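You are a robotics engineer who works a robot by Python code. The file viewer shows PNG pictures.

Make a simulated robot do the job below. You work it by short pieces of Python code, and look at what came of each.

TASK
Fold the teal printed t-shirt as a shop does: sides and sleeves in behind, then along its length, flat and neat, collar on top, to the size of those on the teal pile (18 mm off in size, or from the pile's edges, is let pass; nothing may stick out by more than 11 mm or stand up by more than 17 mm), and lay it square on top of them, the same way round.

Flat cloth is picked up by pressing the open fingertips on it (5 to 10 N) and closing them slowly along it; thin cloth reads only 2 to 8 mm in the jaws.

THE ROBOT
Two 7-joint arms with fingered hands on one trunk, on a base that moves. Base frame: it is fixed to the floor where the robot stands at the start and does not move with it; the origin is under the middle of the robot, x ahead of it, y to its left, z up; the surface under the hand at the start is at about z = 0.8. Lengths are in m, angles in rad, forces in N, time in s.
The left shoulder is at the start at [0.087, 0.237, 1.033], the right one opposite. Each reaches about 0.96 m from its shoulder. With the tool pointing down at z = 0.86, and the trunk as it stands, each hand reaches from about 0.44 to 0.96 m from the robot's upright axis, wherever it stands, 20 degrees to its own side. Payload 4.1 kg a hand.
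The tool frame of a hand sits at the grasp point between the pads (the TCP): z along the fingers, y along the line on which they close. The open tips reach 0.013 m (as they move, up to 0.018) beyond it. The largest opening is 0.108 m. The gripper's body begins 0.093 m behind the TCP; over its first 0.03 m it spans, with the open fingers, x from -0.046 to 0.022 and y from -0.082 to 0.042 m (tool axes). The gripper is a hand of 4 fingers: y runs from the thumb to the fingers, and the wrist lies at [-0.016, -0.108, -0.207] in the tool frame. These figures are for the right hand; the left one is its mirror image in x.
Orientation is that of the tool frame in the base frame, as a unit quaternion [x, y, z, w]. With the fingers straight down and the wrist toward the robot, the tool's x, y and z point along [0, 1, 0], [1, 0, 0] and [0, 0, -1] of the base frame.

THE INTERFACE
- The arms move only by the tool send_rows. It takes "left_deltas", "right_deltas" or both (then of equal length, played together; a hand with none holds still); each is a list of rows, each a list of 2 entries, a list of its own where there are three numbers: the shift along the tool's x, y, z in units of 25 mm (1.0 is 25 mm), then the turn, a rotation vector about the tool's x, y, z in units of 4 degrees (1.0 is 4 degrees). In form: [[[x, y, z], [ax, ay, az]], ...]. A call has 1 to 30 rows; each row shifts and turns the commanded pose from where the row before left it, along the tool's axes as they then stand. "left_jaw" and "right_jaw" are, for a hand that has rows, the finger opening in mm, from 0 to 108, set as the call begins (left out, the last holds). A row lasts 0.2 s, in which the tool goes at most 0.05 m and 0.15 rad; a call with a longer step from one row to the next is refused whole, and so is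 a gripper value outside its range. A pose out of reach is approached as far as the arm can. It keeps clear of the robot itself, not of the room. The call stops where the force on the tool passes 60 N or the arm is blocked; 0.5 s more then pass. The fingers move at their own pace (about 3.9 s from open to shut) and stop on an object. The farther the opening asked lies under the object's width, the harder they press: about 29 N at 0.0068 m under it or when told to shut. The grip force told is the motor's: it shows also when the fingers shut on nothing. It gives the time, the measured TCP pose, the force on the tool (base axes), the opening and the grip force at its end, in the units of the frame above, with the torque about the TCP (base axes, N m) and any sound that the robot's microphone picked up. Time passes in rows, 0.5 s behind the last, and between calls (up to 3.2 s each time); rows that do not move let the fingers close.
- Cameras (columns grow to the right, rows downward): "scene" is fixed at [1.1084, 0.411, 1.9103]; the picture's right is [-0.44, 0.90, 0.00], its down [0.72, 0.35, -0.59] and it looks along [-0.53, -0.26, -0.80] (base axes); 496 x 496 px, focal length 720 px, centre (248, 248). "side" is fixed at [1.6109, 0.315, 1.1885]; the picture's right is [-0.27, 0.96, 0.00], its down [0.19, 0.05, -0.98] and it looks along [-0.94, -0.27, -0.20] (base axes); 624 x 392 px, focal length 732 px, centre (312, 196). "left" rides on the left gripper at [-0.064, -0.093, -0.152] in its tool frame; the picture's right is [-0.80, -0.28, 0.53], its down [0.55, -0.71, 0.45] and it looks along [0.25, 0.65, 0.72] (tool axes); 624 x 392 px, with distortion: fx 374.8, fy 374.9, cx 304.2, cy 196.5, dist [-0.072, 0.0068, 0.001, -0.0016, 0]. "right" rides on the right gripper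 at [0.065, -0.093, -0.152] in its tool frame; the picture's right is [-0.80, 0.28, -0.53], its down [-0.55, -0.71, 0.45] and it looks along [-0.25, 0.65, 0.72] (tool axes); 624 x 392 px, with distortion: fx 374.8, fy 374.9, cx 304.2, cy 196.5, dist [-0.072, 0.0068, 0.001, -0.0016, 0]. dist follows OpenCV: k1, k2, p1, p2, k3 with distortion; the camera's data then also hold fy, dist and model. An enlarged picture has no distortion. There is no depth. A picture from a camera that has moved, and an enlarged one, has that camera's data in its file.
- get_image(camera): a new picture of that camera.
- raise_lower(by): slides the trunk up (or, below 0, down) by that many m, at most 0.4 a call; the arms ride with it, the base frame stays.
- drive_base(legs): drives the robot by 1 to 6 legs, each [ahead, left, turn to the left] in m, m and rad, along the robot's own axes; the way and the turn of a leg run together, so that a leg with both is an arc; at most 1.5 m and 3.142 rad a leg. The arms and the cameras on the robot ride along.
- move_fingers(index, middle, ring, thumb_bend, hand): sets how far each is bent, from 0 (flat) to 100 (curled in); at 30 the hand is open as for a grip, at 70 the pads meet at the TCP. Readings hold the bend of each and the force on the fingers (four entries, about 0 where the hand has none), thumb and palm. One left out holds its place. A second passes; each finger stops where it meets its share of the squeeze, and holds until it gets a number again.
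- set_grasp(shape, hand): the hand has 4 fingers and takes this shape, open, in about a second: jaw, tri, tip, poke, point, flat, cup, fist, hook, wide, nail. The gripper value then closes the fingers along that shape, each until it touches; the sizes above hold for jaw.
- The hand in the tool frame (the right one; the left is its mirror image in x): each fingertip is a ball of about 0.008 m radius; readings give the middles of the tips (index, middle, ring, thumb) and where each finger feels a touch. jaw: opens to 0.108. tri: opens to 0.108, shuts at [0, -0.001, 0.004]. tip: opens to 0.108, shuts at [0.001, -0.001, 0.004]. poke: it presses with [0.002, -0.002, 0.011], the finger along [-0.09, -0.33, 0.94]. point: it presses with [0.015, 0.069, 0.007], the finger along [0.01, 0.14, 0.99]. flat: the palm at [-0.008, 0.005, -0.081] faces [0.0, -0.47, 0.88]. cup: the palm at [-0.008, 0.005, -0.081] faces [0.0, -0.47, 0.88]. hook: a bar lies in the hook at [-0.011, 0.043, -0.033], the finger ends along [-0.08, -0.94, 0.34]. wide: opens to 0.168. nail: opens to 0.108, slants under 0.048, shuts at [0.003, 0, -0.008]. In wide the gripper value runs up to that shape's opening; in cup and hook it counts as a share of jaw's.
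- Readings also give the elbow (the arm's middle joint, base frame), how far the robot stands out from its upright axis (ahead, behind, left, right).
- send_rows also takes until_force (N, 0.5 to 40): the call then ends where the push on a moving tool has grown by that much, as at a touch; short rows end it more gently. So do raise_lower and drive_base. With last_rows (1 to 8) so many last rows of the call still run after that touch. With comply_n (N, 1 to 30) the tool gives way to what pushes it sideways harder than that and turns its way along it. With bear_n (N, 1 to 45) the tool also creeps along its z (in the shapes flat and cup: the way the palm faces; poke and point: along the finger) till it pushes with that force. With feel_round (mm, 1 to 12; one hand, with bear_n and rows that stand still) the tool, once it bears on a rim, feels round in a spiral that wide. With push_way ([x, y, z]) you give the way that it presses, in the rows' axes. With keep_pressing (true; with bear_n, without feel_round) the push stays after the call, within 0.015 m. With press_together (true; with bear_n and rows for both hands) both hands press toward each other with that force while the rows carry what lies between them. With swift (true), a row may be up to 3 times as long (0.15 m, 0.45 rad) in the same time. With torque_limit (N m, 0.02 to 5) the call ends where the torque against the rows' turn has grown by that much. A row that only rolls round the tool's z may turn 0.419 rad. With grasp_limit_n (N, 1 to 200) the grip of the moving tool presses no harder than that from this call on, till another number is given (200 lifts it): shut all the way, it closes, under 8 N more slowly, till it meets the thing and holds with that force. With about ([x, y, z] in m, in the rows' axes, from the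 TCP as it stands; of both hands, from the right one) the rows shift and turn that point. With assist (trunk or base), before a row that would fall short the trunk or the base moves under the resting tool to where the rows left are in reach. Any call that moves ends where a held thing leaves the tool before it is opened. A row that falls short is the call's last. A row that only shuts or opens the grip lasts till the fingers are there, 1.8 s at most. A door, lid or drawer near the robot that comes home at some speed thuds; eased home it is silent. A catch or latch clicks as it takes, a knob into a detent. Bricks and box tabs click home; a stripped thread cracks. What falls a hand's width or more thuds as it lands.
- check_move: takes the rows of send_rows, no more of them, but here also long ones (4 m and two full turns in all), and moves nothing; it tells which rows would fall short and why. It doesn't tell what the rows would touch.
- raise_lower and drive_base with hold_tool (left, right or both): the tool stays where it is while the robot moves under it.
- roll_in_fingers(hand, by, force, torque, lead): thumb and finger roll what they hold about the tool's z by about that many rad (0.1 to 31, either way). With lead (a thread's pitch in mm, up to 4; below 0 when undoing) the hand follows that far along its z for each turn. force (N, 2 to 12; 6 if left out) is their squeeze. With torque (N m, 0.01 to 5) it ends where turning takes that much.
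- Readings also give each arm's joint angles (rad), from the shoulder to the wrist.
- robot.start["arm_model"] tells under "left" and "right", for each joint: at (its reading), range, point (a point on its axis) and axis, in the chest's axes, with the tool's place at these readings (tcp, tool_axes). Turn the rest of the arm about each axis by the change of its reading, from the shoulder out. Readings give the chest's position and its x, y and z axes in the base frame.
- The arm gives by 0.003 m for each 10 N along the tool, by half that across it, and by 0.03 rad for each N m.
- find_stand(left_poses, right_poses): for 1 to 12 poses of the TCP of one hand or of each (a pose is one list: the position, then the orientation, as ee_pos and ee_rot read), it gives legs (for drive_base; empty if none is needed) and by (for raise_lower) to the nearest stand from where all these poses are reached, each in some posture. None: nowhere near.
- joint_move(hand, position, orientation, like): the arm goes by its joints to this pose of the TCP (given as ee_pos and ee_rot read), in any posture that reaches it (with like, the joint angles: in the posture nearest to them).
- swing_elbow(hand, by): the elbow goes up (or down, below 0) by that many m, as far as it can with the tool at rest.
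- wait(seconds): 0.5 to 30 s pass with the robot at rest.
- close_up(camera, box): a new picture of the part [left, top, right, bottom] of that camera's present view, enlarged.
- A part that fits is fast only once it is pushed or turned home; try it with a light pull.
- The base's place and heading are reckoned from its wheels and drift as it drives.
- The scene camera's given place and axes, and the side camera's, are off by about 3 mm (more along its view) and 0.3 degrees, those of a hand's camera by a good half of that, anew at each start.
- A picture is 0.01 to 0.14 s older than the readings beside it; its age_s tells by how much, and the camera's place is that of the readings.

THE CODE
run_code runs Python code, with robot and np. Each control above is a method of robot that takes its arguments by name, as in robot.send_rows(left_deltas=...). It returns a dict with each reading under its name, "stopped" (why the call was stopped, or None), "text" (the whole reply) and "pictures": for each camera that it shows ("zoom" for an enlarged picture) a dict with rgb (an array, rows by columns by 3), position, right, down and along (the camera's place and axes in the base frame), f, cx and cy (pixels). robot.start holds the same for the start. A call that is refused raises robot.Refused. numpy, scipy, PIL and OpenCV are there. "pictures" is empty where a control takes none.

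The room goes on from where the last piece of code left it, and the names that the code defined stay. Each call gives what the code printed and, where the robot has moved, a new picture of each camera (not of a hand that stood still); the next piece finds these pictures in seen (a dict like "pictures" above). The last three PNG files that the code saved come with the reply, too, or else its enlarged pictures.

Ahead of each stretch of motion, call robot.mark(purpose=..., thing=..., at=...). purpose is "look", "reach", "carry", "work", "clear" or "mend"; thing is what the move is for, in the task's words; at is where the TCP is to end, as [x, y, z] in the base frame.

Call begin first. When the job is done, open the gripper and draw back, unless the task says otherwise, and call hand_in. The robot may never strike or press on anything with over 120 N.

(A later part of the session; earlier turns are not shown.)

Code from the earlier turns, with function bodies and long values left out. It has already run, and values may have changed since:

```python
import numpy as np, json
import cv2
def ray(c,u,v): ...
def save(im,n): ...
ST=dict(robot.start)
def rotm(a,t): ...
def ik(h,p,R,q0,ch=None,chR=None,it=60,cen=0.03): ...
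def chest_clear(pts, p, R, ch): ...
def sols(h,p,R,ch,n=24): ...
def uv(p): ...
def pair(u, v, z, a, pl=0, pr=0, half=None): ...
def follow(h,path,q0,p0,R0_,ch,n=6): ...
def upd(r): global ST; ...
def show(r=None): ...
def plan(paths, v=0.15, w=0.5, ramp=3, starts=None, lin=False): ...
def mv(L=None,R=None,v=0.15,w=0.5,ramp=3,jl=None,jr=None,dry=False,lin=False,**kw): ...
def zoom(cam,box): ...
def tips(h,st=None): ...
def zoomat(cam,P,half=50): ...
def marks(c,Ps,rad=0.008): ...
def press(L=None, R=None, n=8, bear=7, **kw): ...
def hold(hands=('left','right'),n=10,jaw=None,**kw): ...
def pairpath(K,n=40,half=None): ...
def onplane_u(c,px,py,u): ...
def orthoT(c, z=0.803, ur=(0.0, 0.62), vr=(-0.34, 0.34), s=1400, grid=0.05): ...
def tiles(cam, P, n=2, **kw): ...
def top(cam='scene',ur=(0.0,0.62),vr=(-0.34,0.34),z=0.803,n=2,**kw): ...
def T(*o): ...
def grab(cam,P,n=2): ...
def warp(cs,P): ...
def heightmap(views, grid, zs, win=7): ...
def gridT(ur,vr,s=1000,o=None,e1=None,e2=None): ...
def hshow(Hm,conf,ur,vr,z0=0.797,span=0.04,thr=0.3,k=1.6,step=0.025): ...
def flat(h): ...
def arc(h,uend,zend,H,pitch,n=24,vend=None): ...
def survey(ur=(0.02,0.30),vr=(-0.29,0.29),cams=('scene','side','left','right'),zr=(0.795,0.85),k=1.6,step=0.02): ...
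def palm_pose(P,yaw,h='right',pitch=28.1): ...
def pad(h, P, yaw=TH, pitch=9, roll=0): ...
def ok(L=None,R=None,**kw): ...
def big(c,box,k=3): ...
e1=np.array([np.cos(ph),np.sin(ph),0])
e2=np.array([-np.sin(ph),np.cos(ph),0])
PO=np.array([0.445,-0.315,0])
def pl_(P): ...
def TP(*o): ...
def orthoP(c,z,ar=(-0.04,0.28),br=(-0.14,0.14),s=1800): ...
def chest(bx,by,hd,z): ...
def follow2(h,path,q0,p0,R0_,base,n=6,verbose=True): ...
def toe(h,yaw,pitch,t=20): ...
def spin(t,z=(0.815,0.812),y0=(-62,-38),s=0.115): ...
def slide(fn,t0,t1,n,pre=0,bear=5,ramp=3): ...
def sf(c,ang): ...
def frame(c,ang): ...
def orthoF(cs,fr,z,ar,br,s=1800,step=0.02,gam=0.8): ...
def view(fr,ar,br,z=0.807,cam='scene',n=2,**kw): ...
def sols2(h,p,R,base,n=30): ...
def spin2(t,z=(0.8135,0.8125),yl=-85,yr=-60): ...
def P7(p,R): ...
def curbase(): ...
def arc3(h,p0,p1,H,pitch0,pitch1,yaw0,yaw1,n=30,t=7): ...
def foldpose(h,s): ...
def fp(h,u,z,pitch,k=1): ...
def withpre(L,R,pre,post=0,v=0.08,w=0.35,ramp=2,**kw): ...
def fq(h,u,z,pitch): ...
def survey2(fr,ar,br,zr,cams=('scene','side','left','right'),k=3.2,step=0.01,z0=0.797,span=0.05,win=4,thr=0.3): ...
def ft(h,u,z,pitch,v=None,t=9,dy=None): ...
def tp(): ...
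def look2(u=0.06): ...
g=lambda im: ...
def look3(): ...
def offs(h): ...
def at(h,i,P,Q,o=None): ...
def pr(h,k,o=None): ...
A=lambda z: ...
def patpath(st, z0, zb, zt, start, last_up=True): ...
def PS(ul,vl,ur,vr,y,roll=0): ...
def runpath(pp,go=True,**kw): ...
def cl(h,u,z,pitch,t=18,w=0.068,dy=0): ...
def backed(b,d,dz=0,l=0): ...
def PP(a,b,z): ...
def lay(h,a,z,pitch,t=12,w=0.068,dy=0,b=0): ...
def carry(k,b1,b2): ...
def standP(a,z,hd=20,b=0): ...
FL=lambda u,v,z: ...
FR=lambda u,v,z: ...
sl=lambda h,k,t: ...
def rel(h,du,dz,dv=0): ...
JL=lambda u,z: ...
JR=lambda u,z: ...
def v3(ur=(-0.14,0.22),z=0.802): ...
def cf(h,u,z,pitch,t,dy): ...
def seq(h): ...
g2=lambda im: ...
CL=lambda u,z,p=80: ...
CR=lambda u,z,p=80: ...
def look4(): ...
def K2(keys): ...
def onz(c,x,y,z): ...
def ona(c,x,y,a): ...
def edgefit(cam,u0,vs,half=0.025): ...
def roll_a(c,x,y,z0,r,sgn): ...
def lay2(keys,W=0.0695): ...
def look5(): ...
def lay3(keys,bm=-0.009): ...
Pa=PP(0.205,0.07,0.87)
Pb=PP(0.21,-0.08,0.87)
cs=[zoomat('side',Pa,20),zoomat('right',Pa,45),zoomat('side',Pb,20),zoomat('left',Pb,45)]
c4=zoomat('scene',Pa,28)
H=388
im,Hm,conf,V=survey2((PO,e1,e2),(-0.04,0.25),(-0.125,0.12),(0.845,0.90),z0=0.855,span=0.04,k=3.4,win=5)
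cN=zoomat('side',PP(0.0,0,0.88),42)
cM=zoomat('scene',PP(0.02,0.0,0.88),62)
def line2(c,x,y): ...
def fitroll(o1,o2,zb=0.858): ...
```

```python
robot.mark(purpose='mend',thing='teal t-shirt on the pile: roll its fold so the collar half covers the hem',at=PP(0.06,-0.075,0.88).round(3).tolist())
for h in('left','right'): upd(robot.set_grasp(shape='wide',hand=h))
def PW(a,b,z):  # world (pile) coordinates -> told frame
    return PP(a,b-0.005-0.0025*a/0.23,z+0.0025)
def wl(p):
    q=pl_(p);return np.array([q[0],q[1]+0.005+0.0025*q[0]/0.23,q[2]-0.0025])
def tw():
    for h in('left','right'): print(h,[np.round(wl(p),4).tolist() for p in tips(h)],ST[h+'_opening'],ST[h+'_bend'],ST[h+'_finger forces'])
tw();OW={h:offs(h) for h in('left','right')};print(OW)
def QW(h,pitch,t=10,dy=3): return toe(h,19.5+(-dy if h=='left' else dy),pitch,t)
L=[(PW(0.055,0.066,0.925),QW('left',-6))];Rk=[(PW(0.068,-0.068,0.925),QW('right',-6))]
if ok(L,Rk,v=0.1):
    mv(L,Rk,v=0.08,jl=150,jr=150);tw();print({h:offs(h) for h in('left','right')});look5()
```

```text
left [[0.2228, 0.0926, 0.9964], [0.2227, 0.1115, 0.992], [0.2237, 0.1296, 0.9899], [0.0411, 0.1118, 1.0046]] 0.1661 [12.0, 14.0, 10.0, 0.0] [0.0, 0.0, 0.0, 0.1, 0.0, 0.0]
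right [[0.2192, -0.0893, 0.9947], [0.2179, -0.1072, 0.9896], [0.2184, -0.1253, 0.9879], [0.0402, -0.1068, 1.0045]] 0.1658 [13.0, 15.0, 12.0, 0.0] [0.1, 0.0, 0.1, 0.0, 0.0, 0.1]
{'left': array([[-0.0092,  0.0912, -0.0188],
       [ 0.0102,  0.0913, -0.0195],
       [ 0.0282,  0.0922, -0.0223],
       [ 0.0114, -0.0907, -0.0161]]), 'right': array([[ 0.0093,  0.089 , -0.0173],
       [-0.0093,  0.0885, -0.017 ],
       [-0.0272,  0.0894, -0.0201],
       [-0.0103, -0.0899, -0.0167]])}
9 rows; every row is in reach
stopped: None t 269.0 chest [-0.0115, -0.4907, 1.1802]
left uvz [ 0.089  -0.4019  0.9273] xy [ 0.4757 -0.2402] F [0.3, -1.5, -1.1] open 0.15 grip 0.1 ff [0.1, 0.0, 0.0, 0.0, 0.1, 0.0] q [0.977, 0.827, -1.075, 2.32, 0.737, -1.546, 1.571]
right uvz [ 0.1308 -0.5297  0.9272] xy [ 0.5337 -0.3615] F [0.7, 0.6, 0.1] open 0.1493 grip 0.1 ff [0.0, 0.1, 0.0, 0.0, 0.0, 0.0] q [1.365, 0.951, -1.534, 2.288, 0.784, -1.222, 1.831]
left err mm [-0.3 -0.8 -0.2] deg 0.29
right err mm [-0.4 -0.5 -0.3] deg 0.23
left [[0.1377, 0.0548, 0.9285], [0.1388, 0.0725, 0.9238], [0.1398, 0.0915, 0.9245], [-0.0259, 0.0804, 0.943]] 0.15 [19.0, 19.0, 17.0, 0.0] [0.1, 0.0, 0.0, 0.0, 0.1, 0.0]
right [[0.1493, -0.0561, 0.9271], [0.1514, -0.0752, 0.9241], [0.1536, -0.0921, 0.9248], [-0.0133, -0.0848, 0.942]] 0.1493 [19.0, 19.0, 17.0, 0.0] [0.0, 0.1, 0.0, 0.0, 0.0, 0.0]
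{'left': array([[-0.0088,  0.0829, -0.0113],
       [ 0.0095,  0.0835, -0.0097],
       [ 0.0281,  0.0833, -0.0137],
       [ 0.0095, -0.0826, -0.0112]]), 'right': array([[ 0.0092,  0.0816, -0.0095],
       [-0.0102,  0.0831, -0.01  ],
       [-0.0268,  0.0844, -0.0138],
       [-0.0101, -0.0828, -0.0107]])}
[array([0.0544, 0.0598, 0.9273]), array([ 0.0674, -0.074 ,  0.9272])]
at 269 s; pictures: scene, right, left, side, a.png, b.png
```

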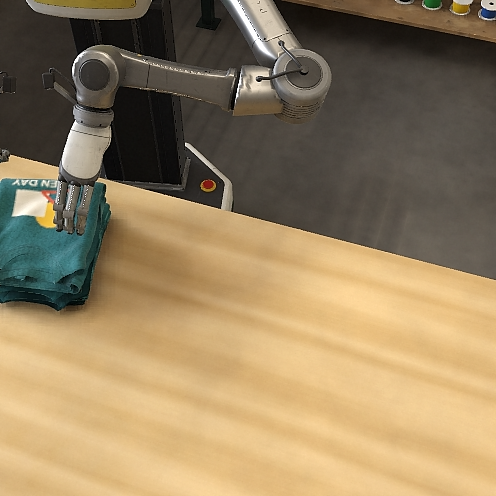

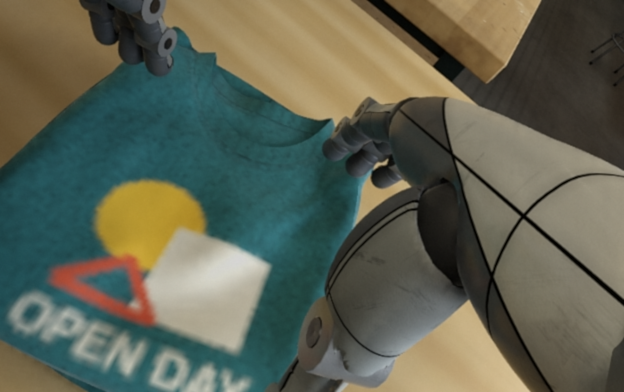

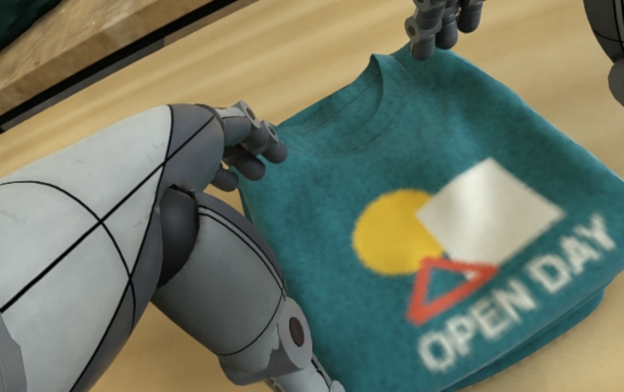

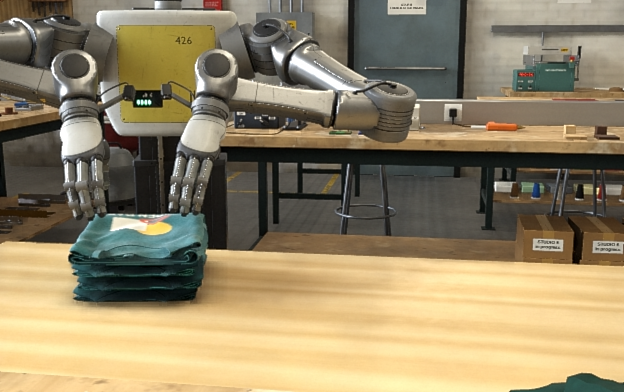

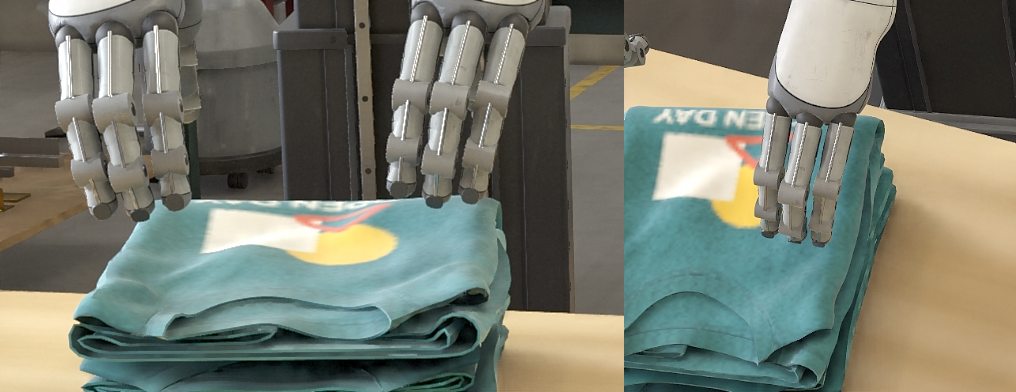

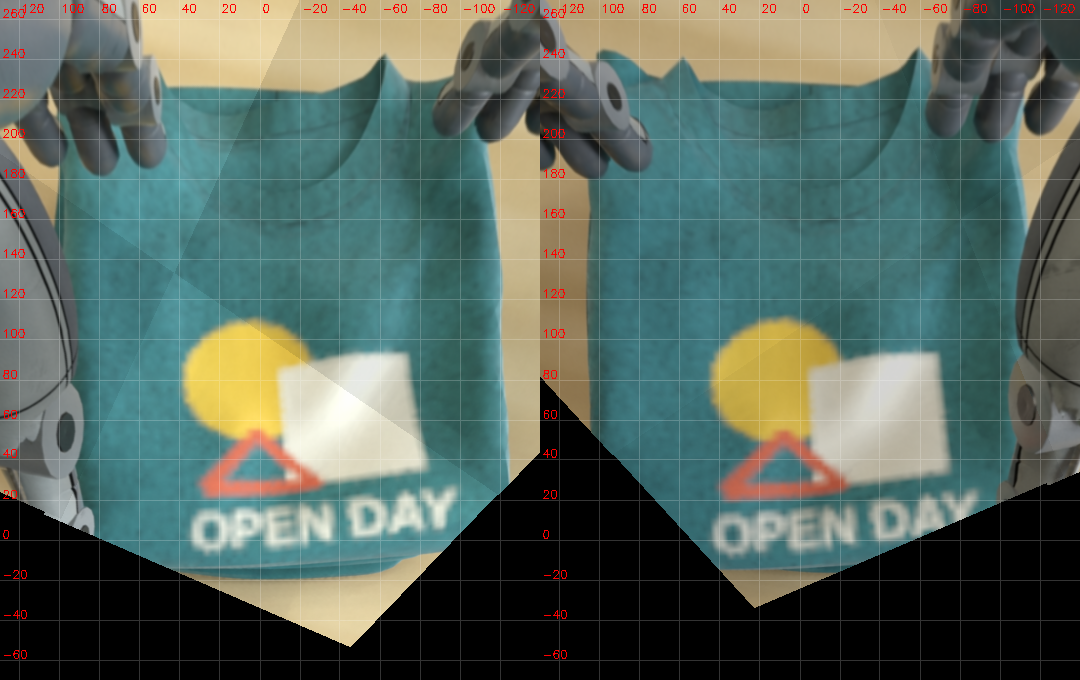

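```python
def OWs(h,op):
    s=1 if h=='left' else -1;y=op/2+0.008;z=np.interp(op,[0.108,0.13,0.15,0.166],[0.0035,-0.003,-0.0103,-0.018])
    return np.array([[-0.009*s,y,z],[0.01*s,y,z],[0.028*s,y,z-0.004],[np.interp(op,[0.108,0.15],[0.007,0.01])*s,-y,z-0.001]])
def inch(h,am,op,zf,zt,bm=None,t=11.5):
    # am: midpoint between thumb and middle finger; zf, zt: real heights of their centres
    o=OWs(h,op);pit=-np.degrees(np.arcsin((zt-zf-0.001)/(op+0.016)));Q=QW(h,pit,t,dy=1.5)
    bm={'left':0.068,'right':-0.071}[h] if bm is None else bm
    return PW(am,bm,(zf+zt)/2)-Q.apply((o[1]+o[3])/2),Q
def pw(h,k,op): print(h,[np.round(wl(k[0]+k[1].apply(x)),4).tolist() for x in OWs(h,op)])
AM={'left':-0.023+0.0825,'right':-0.0115+0.0825}
L=[inch('left',AM['left'],0.15,0.905,0.921),inch('left',AM['left'],0.15,0.875,0.891)];Rk=[inch('right',AM['right'],0.15,0.905,0.922),inch('right',AM['right'],0.15,0.875,0.892)]
pw('left',L[-1],0.15);pw('right',Rk[-1],0.15)
if ok(L,Rk,v=0.05):
    mv(L,Rk,v=0.05);tw()
    L=[inch('left',AM['left'],0.134,0.875,0.891)];Rk=[inch('right',AM['right'],0.138,0.875,0.892)]
    withpre(L,Rk,0,post=2,v=0.03,ramp=0,left_jaw=134,right_jaw=138);tw()
def look6():
    a=zoomat('side',PP(0.08,0,0.885),46)['rgb'];b=zoomat('scene',PP(0.10,0.03,0.88),72)['rgb']
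    save(g(np.hstack([a,cv2.resize(b,(a.shape[0],)*2)])),'a.png')
    outs=[]
    for cam in('left','right'):
        o_,m_=view((PO-0.006*e2,e1,e2),(-0.05,0.27),(-0.13,0.13),z=0.88,cam=cam,s=2400);outs.append(o_)
    save(np.hstack(outs),'b.png')
look6()
```

```text
left [[0.1418, 0.0473, 0.8788], [0.1421, 0.0659, 0.875], [0.1427, 0.0844, 0.8753], [-0.0231, 0.07, 0.891]]
right [[0.1536, -0.0499, 0.8788], [0.1536, -0.0685, 0.875], [0.1539, -0.087, 0.8753], [-0.0116, -0.0734, 0.892]]
9 rows; every row is in reach
stopped: None t 271.3 chest [-0.0123, -0.4909, 1.176]
left uvz [ 0.095  -0.4101  0.8779] xy [ 0.4827 -0.2475] F [0.0, 0.5, 2.1] open 0.15 grip 0.1 ff [0.1, 0.1, 0.0, 0.0, 0.1, 0.0] q [0.892, 0.782, -1.133, 2.262, 0.583, -1.484, 1.583]
right uvz [ 0.1311 -0.5205  0.8788] xy [ 0.5328 -0.3523] F [0.4, 0.5, 4.0] open 0.1495 grip 0.0 ff [0.0, 0.1, 0.0, 0.0, 0.1, 0.0] q [1.283, 0.895, -1.58, 2.236, 0.644, -1.201, 1.899]
left err mm [0.2 0.2 1. ] deg 0.32
right err mm [-0.1 -0.3  1.3] deg 0.23
left [[0.1419, 0.0475, 0.881], [0.1427, 0.0652, 0.8758], [0.1441, 0.0841, 0.8762], [-0.0225, 0.0699, 0.8916]] 0.15 [19.0, 19.0, 17.0, 0.0] [0.1, 0.1, 0.0, 0.0, 0.1, 0.0]
right [[0.1519, -0.0499, 0.8798], [0.1534, -0.069, 0.8763], [0.1541, -0.0884, 0.8772], [-0.0117, -0.0736, 0.8924]] 0.1495 [19.0, 19.0, 17.0, 0.0] [0.0, 0.1, 0.0, 0.0, 0.1, 0.0]
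stopped: None t 272.6 chest [-0.0123, -0.491, 1.1774]
left uvz [ 0.0961 -0.4081  0.8836] xy [ 0.4835 -0.2454] F [1.9, 1.5, 4.9] open 0.1253 grip 18.1 ff [0.0, 0.0, 0.0, 0.1, 0.0, 0.0] q [0.909, 0.792, -1.133, 2.264, 0.604, -1.484, 1.593]
right uvz [ 0.1355 -0.5207  0.8864] xy [ 0.5372 -0.3519] F [5.1, 0.6, 11.8] open 0.114 grip 4.2 ff [0.0, 0.0, 0.1, 0.0, 0.0, 0.0] q [1.292, 0.901, -1.574, 2.236, 0.646, -1.204, 1.895]
left err mm [1.  0.5 1.1] 4 rows
right err mm [3.5 1.2 4.8] 4 rows
left [[0.1281, 0.0475, 0.8782], [0.133, 0.0659, 0.8769], [0.135, 0.0843, 0.8749], [-0.0046, 0.067, 0.8854]] 0.1253 [29.0, 24.0, 23.0, 15.0] [0.0, 0.0, 0.0, 0.1, 0.0, 0.0]
right [[0.129, -0.0497, 0.876], [0.1413, -0.0668, 0.8756], [0.1405, -0.086, 0.8754], [0.0251, -0.0671, 0.8825]] 0.114 [34.0, 27.0, 27.0, 31.0] [0.0, 0.0, 0.1, 0.0, 0.0, 0.0]
at 274 s; pictures: scene, right, left, side, a.png, b.png
```

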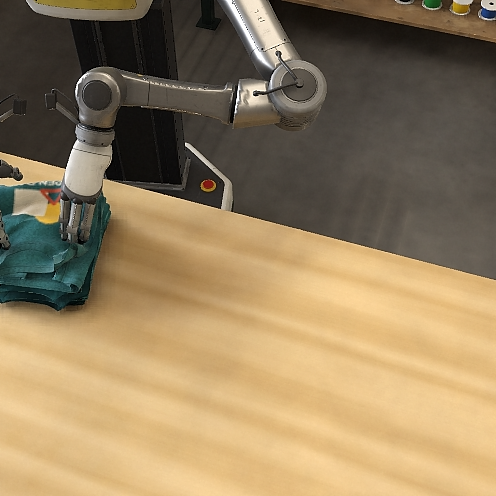

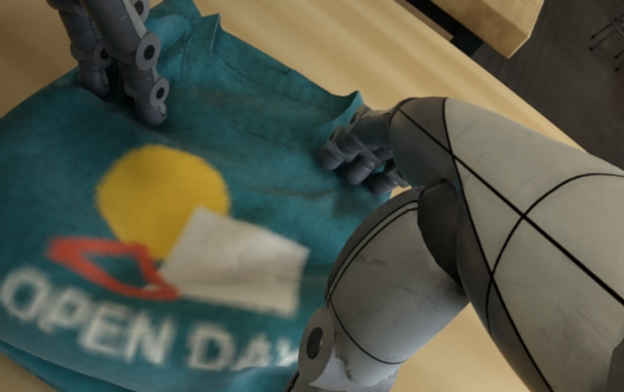

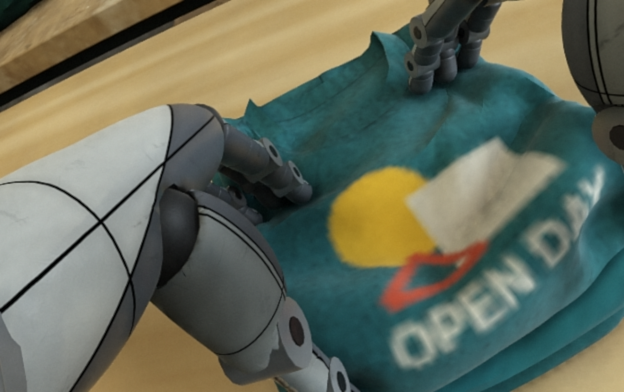

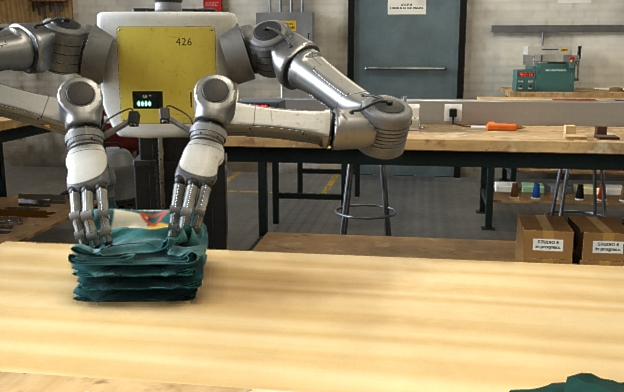

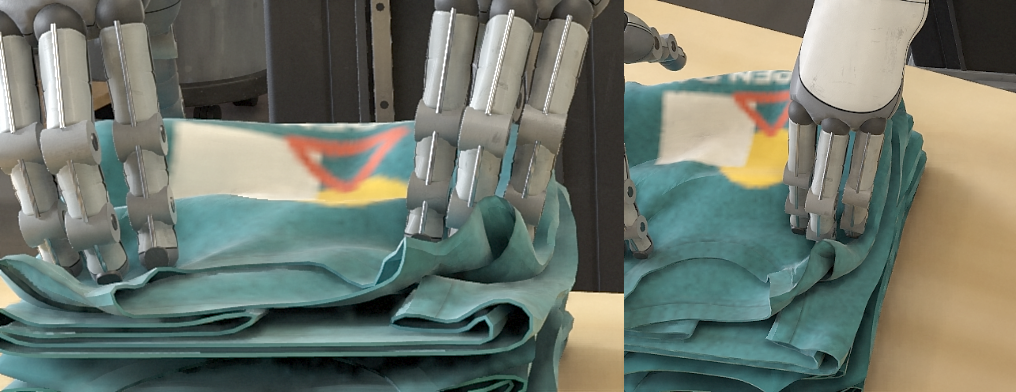

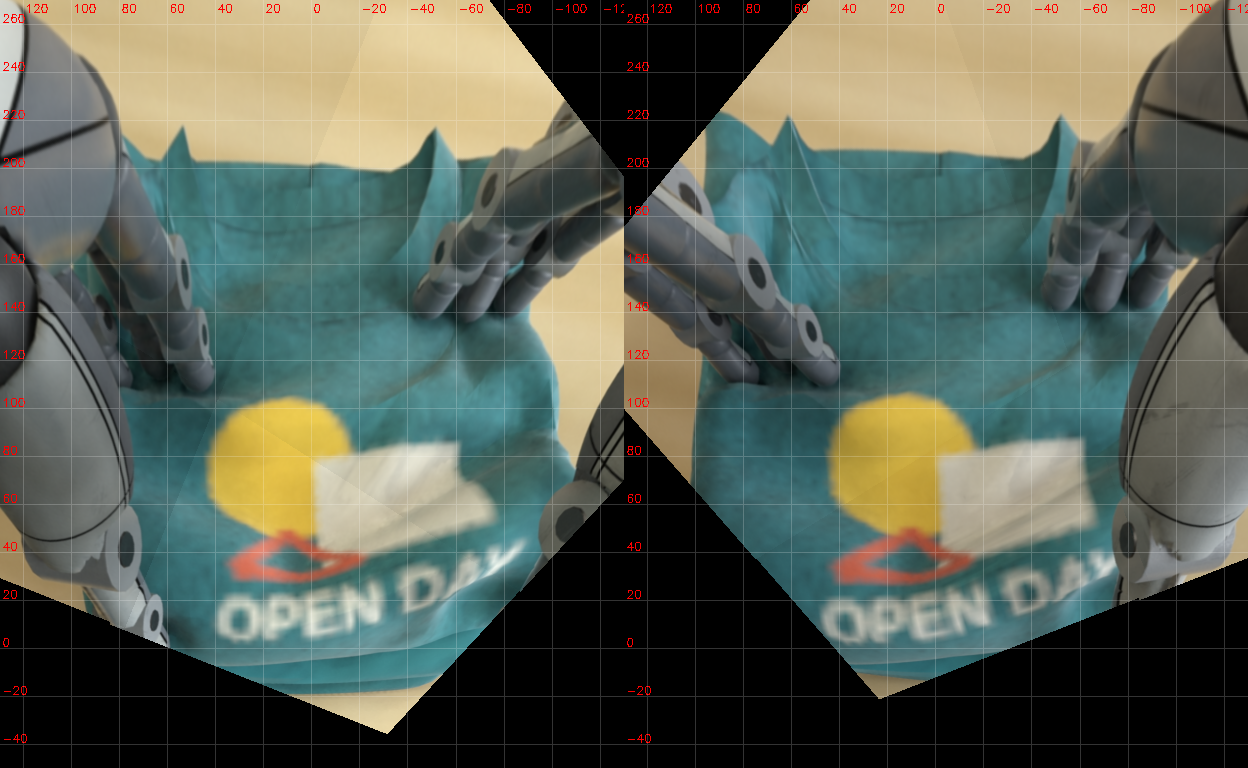

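```python
r=robot.get_image(camera='side');print(r['text'][:1500])
try:
    upd(r);tw()
except Exception as e: print(e)
im,Hm,conf,V=survey2((PO-0.006*e2,e1,e2),(-0.04,0.24),(-0.12,0.12),(0.85,0.925),z0=0.858,span=0.06,k=3.4,win=5,cams=('left','right'),thr=0.15)
save(im,'h.png')
save(g(zoomat('scene',PP(0.08,0.08,0.87),45)['rgb']),'b.png')
save(g(np.vstack([robot.get_image(camera=c)['pictures'][c]['rgb'] for c in('left','right')])),'a.png')
```

```text
taken
left [[0.1281, 0.0475, 0.8782], [0.133, 0.0659, 0.8769], [0.135, 0.0843, 0.8749], [-0.0046, 0.067, 0.8854]] 0.1253 [29.0, 24.0, 23.0, 15.0] [0.0, 0.0, 0.0, 0.1, 0.0, 0.0]
right [[0.129, -0.0497, 0.876], [0.1413, -0.0668, 0.8756], [0.1405, -0.086, 0.8754], [0.0251, -0.0671, 0.8825]] 0.114 [34.0, 27.0, 27.0, 31.0] [0.0, 0.0, 0.1, 0.0, 0.0, 0.0]
at 274 s; pictures: h.png, b.png, a.png
```

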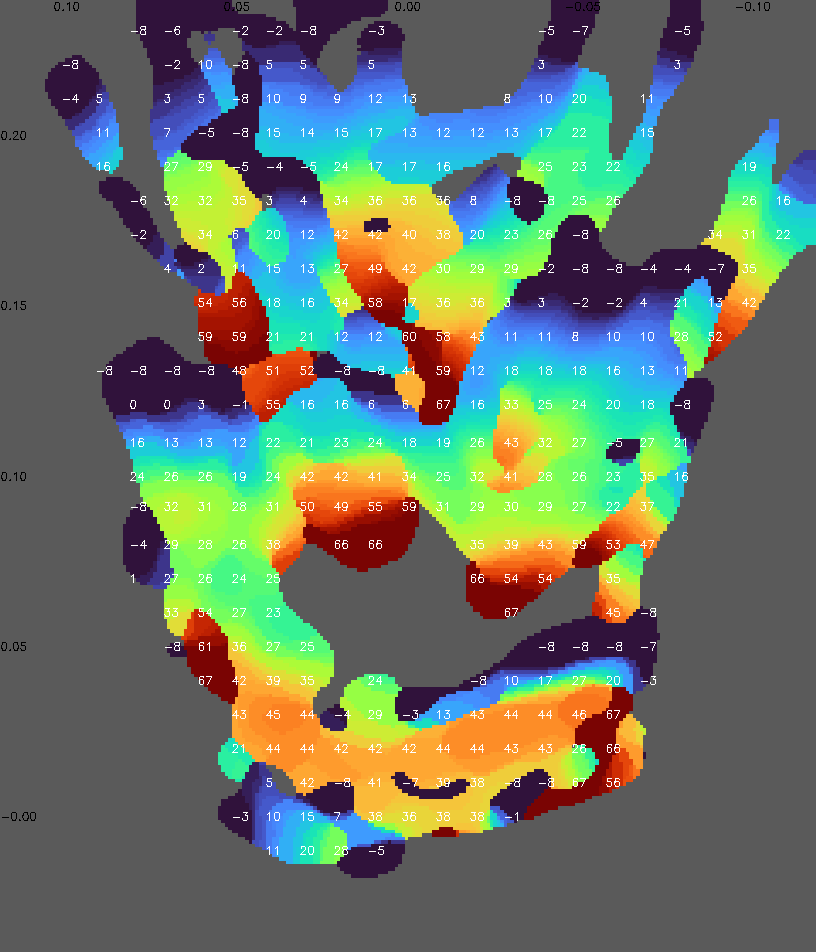

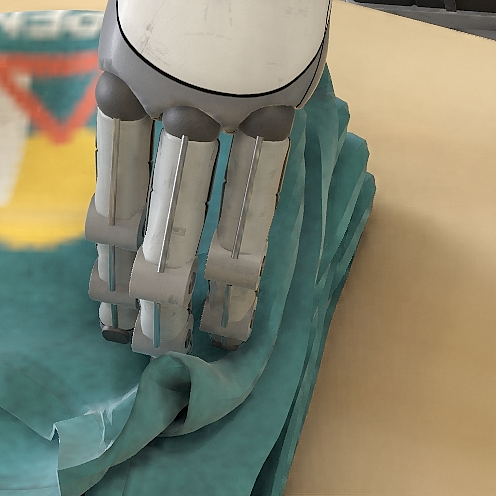

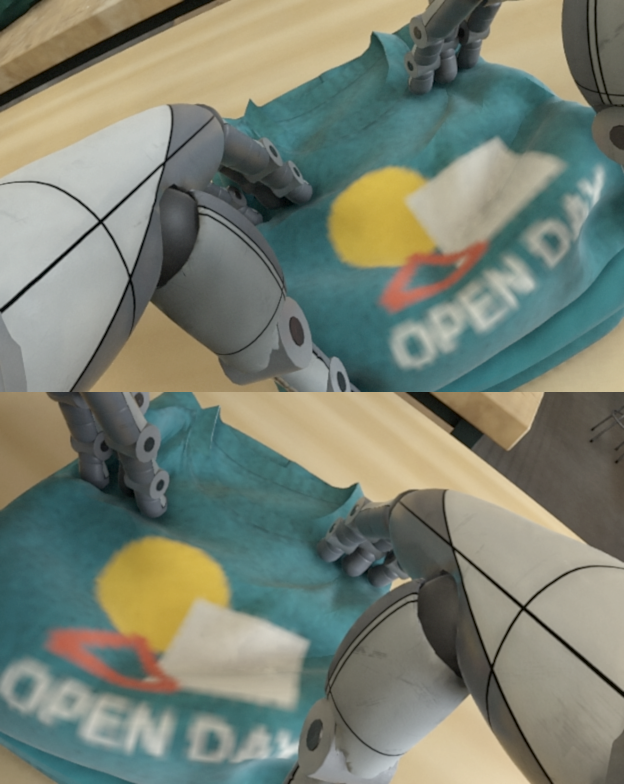

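```python
r=upd(robot.wait(seconds=0.5));show(r);tw();print(r['text'][:2500])
```

```text
stopped: None t 274.7 chest [-0.0126, -0.4909, 1.1773]
left uvz [ 0.0972 -0.4073  0.8864] xy [ 0.4845 -0.2445] F [4.1, 2.2, 9.0] open 0.1061 grip 0.6 ff [0.0, 0.0, 0.0, 0.0, 0.1, 0.0] q [0.909, 0.792, -1.134, 2.267, 0.59, -1.487, 1.597]
right uvz [ 0.1325 -0.5206  0.8827] xy [ 0.5342 -0.3522] F [-1.0, 0.5, 6.1] open 0.1385 grip 0.0 ff [0.0, 0.0, 0.0, 0.0, 0.0, 0.0] q [1.29, 0.899, -1.576, 2.232, 0.658, -1.199, 1.892]
left [[0.1177, 0.0488, 0.8773], [0.1252, 0.0653, 0.8742], [0.1172, 0.0843, 0.8744], [0.0011, 0.0658, 0.8847]] 0.1061 [33.0, 29.0, 35.0, 30.0] [0.0, 0.0, 0.0, 0.0, 0.1, 0.0]
right [[0.1479, -0.0508, 0.8799], [0.1482, -0.0683, 0.8771], [0.149, -0.0861, 0.8767], [-0.0049, -0.0712, 0.8909]] 0.1385 [23.0, 22.0, 21.0, 0.0] [0.0, 0.0, 0.0, 0.0, 0.0, 0.0]
clock: 274.7
left_ee_pos: [0.4845, -0.2445, 0.8864]
left_ee_rot: [0.579, 0.809, -0.088, 0.059]
left_contact_force: [4.1, 2.2, 9.0]
left_mean force: [4.01, 2.51, 9.15]
left_moment: [0.41, -0.59, -0.02]
left_opening: 0.1061
left_grasp_force: 0.6
left_shape: wide
left_bend: [33.0, 29.0, 35.0, 30.0]
left_finger forces: [0.0, 0.0, 0.0, 0.0, 0.1, 0.0]
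left_fingertips: [[-0.008, 0.0571, 0.004], [0.0088, 0.0643, 0.0033], [0.0274, 0.0558, 0.0], [0.007, -0.0602, 0.0023]]
left_joint angles: [0.909, 0.792, -1.134, 2.267, 0.59, -1.487, 1.597]
left_elbow: [0.182, 0.054, 1.036]
right_ee_pos: [0.5342, -0.3522, 0.8827]
right_ee_rot: [0.566, 0.817, 0.017, -0.109]
right_contact_force: [-1.0, 0.5, 6.1]
right_mean force: [-1.23, 0.49, 5.56]
right_moment: [-0.06, -0.31, -0.12]
right_opening: 0.1385
right_grasp_force: 0.0
right_shape: wide
right_bend: [23.0, 22.0, 21.0, 0.0]
right_finger forces: [0.0, 0.0, 0.0, 0.0, 0.0, 0.0]
right_fingertips: [[0.0078, 0.0766, -0.0056], [-0.0099, 0.0768, -0.0064], [-0.0274, 0.0773, -0.0095], [-0.0083, -0.0769, -0.0051]]
right_joint angles: [1.29, 0.899, -1.576, 2.232, 0.658, -1.199, 1.892]
right_elbow: [0.522, -0.769, 1.16]
trunk travel left (down, up): [-0.684, 0.256]
robot x, y, heading: [-0.0164, -0.4917, 0.349]
stands out: [0.66, 0.29, 0.52, 0.52]
chest position: [-0.0126, -0.4909, 1.1773]
chest axes: [[0.9406, 0.3396, -0.0032], [-0.3396, 0.9406, -0.0001], [0.003, 0.0012, 1.0]]
at 275 s; pictures: scene, side
```

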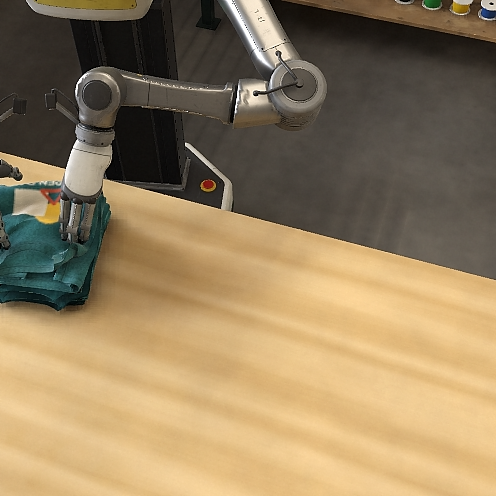

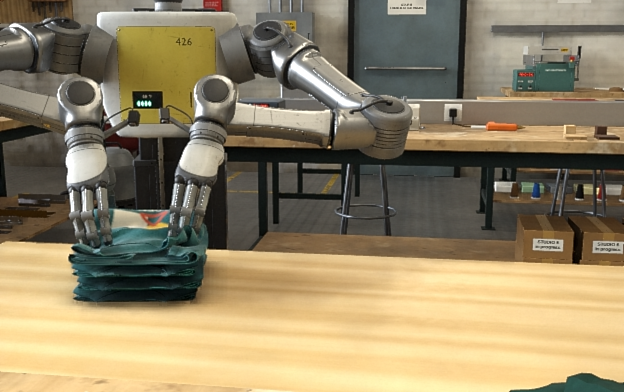

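```python
upd(robot.move_fingers(index=31,middle=29,ring=31,thumb_bend=30,hand='left'));tw()
def fing(h,da,dz,pitch,db=0,t=11.5):
    o=offs(h);Q=QW(h,pitch,t,dy=1.5);P=np.array(tips(h)[1])+da*e1+db*e2+[0,0,dz]
    return P-Q.apply(o[1]),Q
L=[fing('left',0.003,0.001,-17),fing('left',0.030,0.001,-21)];Rk=[fing('right',0.001,0.0,-13),fing('right',0.008,0.0,-16)]
if ok(L,Rk,v=0.03,w=0.3):
    mv(L,Rk,v=0.03,w=0.3,ramp=2);tw();look6()
```

```text
left [[0.1171, 0.0486, 0.8758], [0.1264, 0.0651, 0.8745], [0.1192, 0.0842, 0.8734], [-0.0022, 0.0652, 0.8855]] 0.1058 [31.0, 27.0, 32.0, 31.0] [0.1, 0.0, 0.0, 0.0, 0.1, 0.1]
right [[0.1479, -0.0513, 0.8792], [0.148, -0.0687, 0.8773], [0.1472, -0.0869, 0.8767], [-0.0052, -0.0711, 0.8907]] 0.1385 [23.0, 22.0, 22.0, 0.0] [0.0, 0.0, 0.0, 0.0, 0.0, 0.0]
12 rows; every row is in reach
stopped: stopped in row 2 (right hand): the held thing left the tool; the commanded pose is now the measured one t 276.7 chest [-0.0122, -0.4908, 1.1771]
left uvz [ 0.0964 -0.4076  0.8892] xy [ 0.4837 -0.2449] F [1.0, 0.2, 3.2] open 0.1056 grip 0.0 ff [0.1, 0.0, 0.0, 0.0, 0.0, 0.0] q [0.918, 0.792, -1.126, 2.271, 0.616, -1.497, 1.6]
right uvz [ 0.1327 -0.5207  0.8845] xy [ 0.5344 -0.3523] F [0.1, -0.6, 2.7] open 0.1382 grip 0.0 ff [0.1, 0.0, 0.0, 0.0, 0.0, 0.1] q [1.297, 0.897, -1.573, 2.232, 0.677, -1.203, 1.887]
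left err mm [-32.3 -12.2 -17.2] deg 15.79
right err mm [ -9.   -3.2 -12.4] deg 10.03
left [[0.1179, 0.0486, 0.8774], [0.1256, 0.0662, 0.8763], [0.12, 0.0843, 0.8751], [-0.0012, 0.0651, 0.8889]] 0.1056 [31.0, 28.0, 31.0, 31.0] [0.1, 0.0, 0.0, 0.0, 0.0, 0.0]
right [[0.1477, -0.0509, 0.8803], [0.1484, -0.0688, 0.8768], [0.1475, -0.0868, 0.8779], [-0.0047, -0.0712, 0.8934]] 0.1382 [23.0, 23.0, 22.0, 0.0] [0.1, 0.0, 0.0, 0.0, 0.0, 0.1]
at 277 s; pictures: scene, side, a.png, b.png
```

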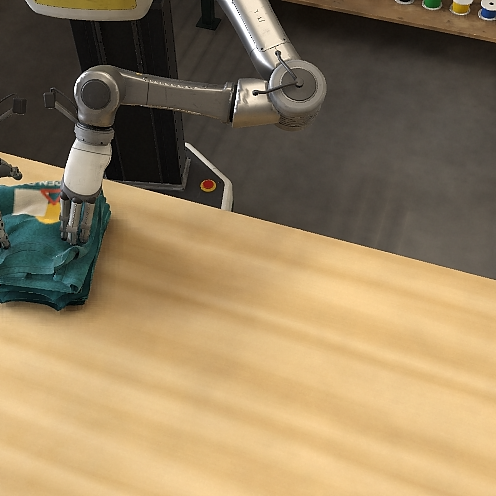

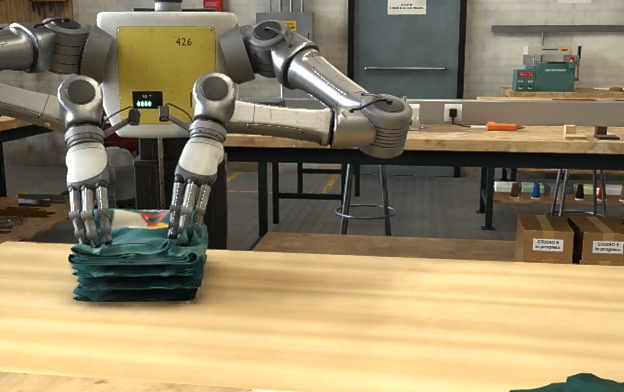

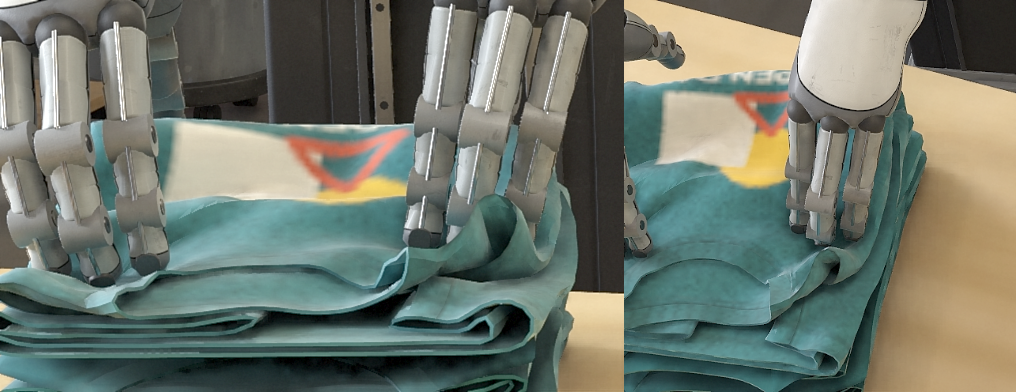

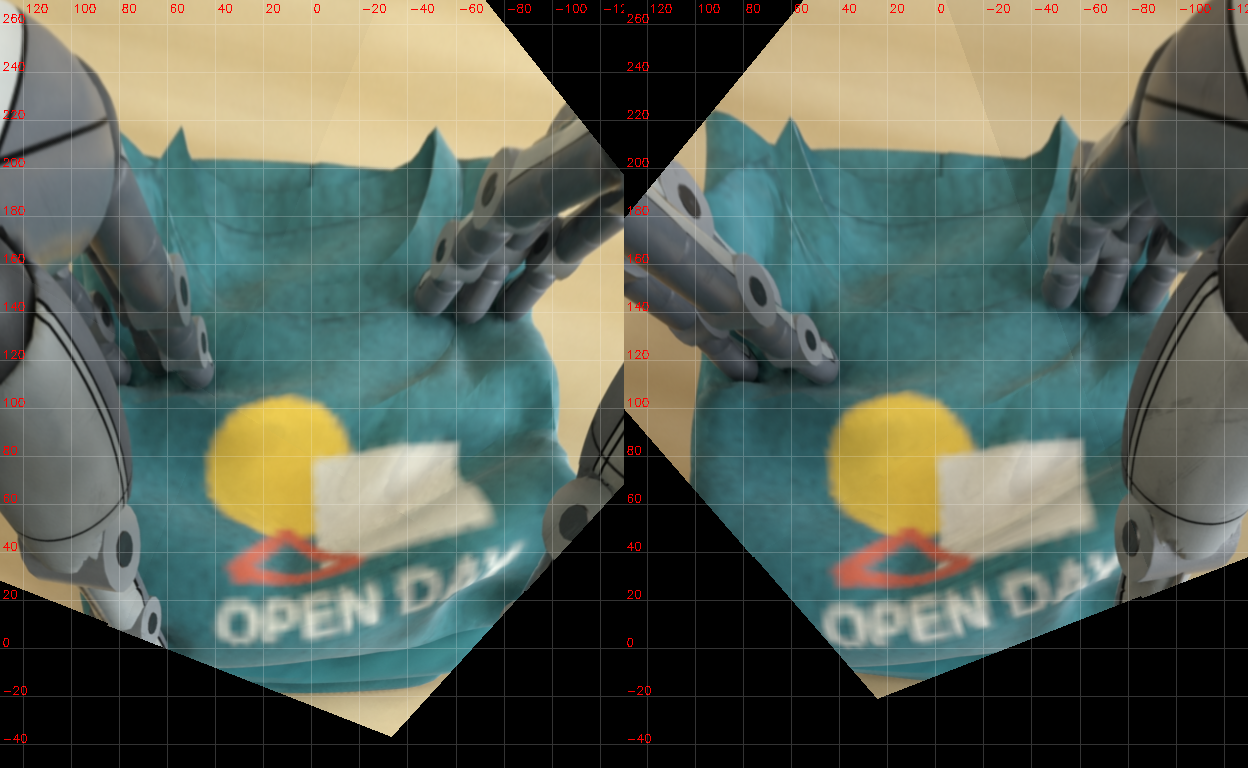

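```python
L=[fing('left',0.003,-0.002,-17),fing('left',0.030,-0.002,-21)];Rk=[fing('right',0.001,-0.0015,-13),fing('right',0.008,-0.0015,-16)]
if ok(L,Rk,v=0.03,w=0.3):
    mv(L,Rk,v=0.03,w=0.3,ramp=2);tw();look6()
```

```text
12 rows; every row is in reach
stopped: stopped in row 4 (left hand): the held thing left the tool; the commanded pose is now the measured one t 278.2 chest [-0.0119, -0.4908, 1.1772]
left uvz [ 0.0998 -0.4064  0.8977] xy [ 0.4869 -0.2432] F [1.4, 0.2, 0.6] open 0.1056 grip 0.1 ff [0.0, 0.1, 0.1, 0.0, 0.0, 0.0] q [0.969, 0.792, -1.073, 2.217, 0.82, -1.51, 1.559]
right uvz [ 0.1336 -0.5207  0.8911] xy [ 0.5353 -0.3522] F [-0.2, -0.6, 2.0] open 0.138 grip 0.1 ff [0.0, 0.0, 0.0, 0.0, 0.0, 0.1] q [1.332, 0.904, -1.552, 2.21, 0.812, -1.176, 1.84]
left err mm [-29.7 -10.8  -6.8] deg 8.84
right err mm [-8.6 -3.4 -5.3] deg 5.9
left [[0.1199, 0.0491, 0.879], [0.1274, 0.0666, 0.877], [0.1219, 0.0851, 0.876], [0.0031, 0.0657, 0.9049]] 0.1056 [31.0, 28.0, 31.0, 31.0] [0.0, 0.1, 0.1, 0.0, 0.0, 0.0]
right [[0.1482, -0.0512, 0.8814], [0.148, -0.0694, 0.8784], [0.1484, -0.0869, 0.8776], [-0.0028, -0.0712, 0.9054]] 0.138 [23.0, 23.0, 21.0, 0.0] [0.0, 0.0, 0.0, 0.0, 0.0, 0.1]
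at 278 s; pictures: scene, right, left, side, a.png, b.png
```

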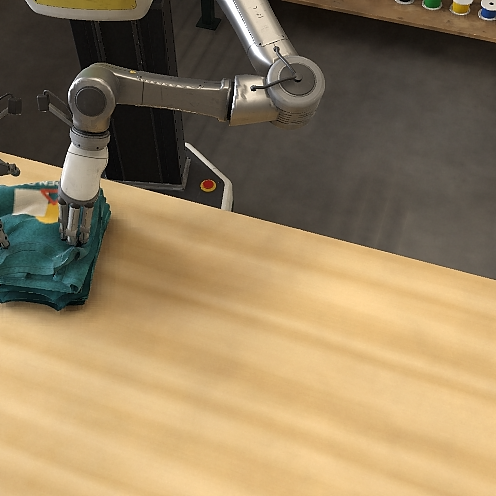

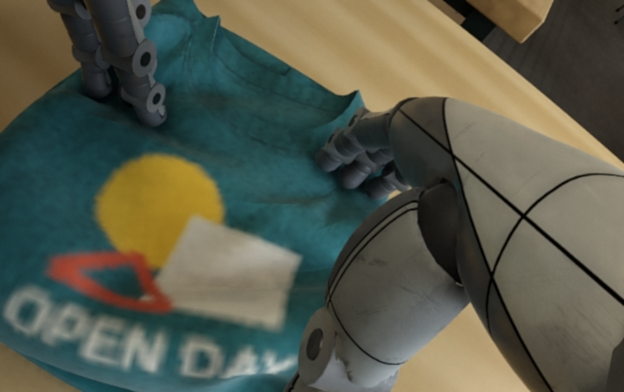

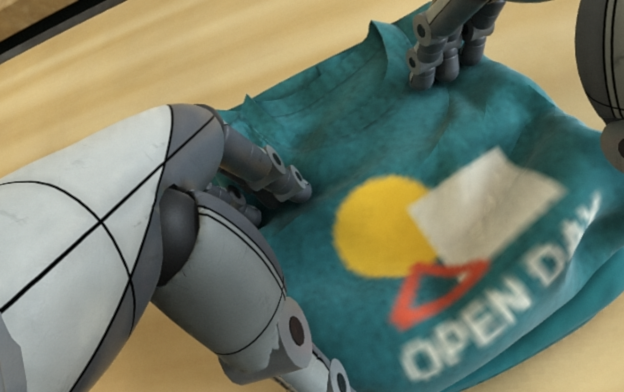

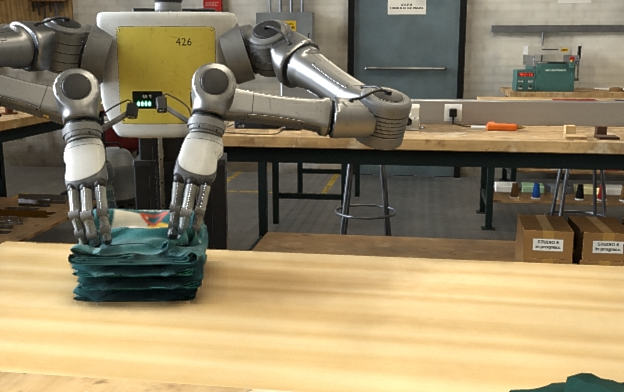

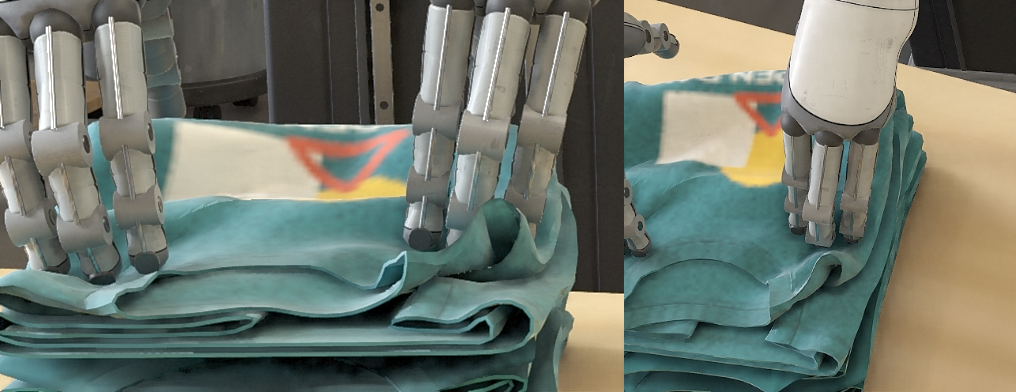

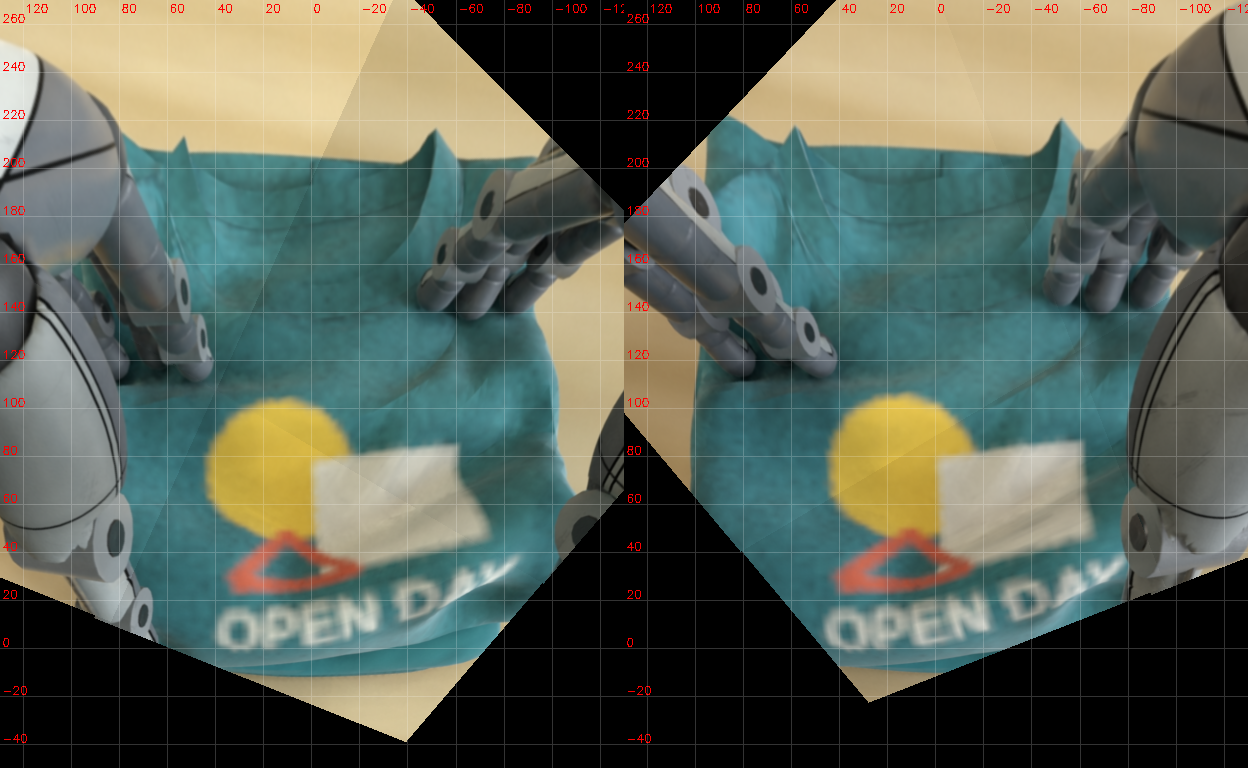

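```python
L=[fing('left',0.0,-0.004,-14),fing('left',0.028,-0.004,-17)];Rk=[fing('right',0.0,-0.004,-11),fing('right',0.008,-0.004,-14)]
if ok(L,Rk,v=0.03,w=0.3,lin=True):
    mv(L,Rk,v=0.03,w=0.3,ramp=2,lin=True);tw();look6()
```

```text
9 rows; every row is in reach
stopped: None t 280.3 chest [-0.0137, -0.4916, 1.1773]
left uvz [ 0.1278 -0.4007  0.9011] xy [ 0.514  -0.2339] F [-2.5, -1.9, 5.6] open 0.1056 grip 0.1 ff [0.0, 0.0, 0.0, 0.0, 0.1, 0.0] q [1.018, 0.766, -1.038, 2.073, 0.965, -1.48, 1.463]
right uvz [ 0.1412 -0.5188  0.8938] xy [ 0.5426 -0.3493] F [-2.0, -1.7, 6.1] open 0.138 grip 0.0 ff [0.1, 0.1, 0.0, 0.1, 0.0, 0.0] q [1.353, 0.897, -1.534, 2.154, 0.927, -1.143, 1.777]
left err mm [-0.7 -1.3  2.1] deg 0.18
right err mm [-1.  -0.1  1.5] deg 0.53
left [[0.147, 0.0485, 0.8778], [0.1474, 0.0659, 0.8745], [0.1469, 0.0834, 0.8753], [0.0328, 0.066, 0.9133]] 0.1056 [31.0, 31.0, 33.0, 31.0] [0.0, 0.0, 0.0, 0.0, 0.1, 0.0]
right [[0.1555, -0.0508, 0.8796], [0.153, -0.0676, 0.8762], [0.1566, -0.0861, 0.8773], [0.0062, -0.071, 0.9125]] 0.138 [23.0, 23.0, 21.0, 0.0] [0.1, 0.1, 0.0, 0.1, 0.0, 0.0]
at 281 s; pictures: scene, right, left, side, a.png, b.png
```

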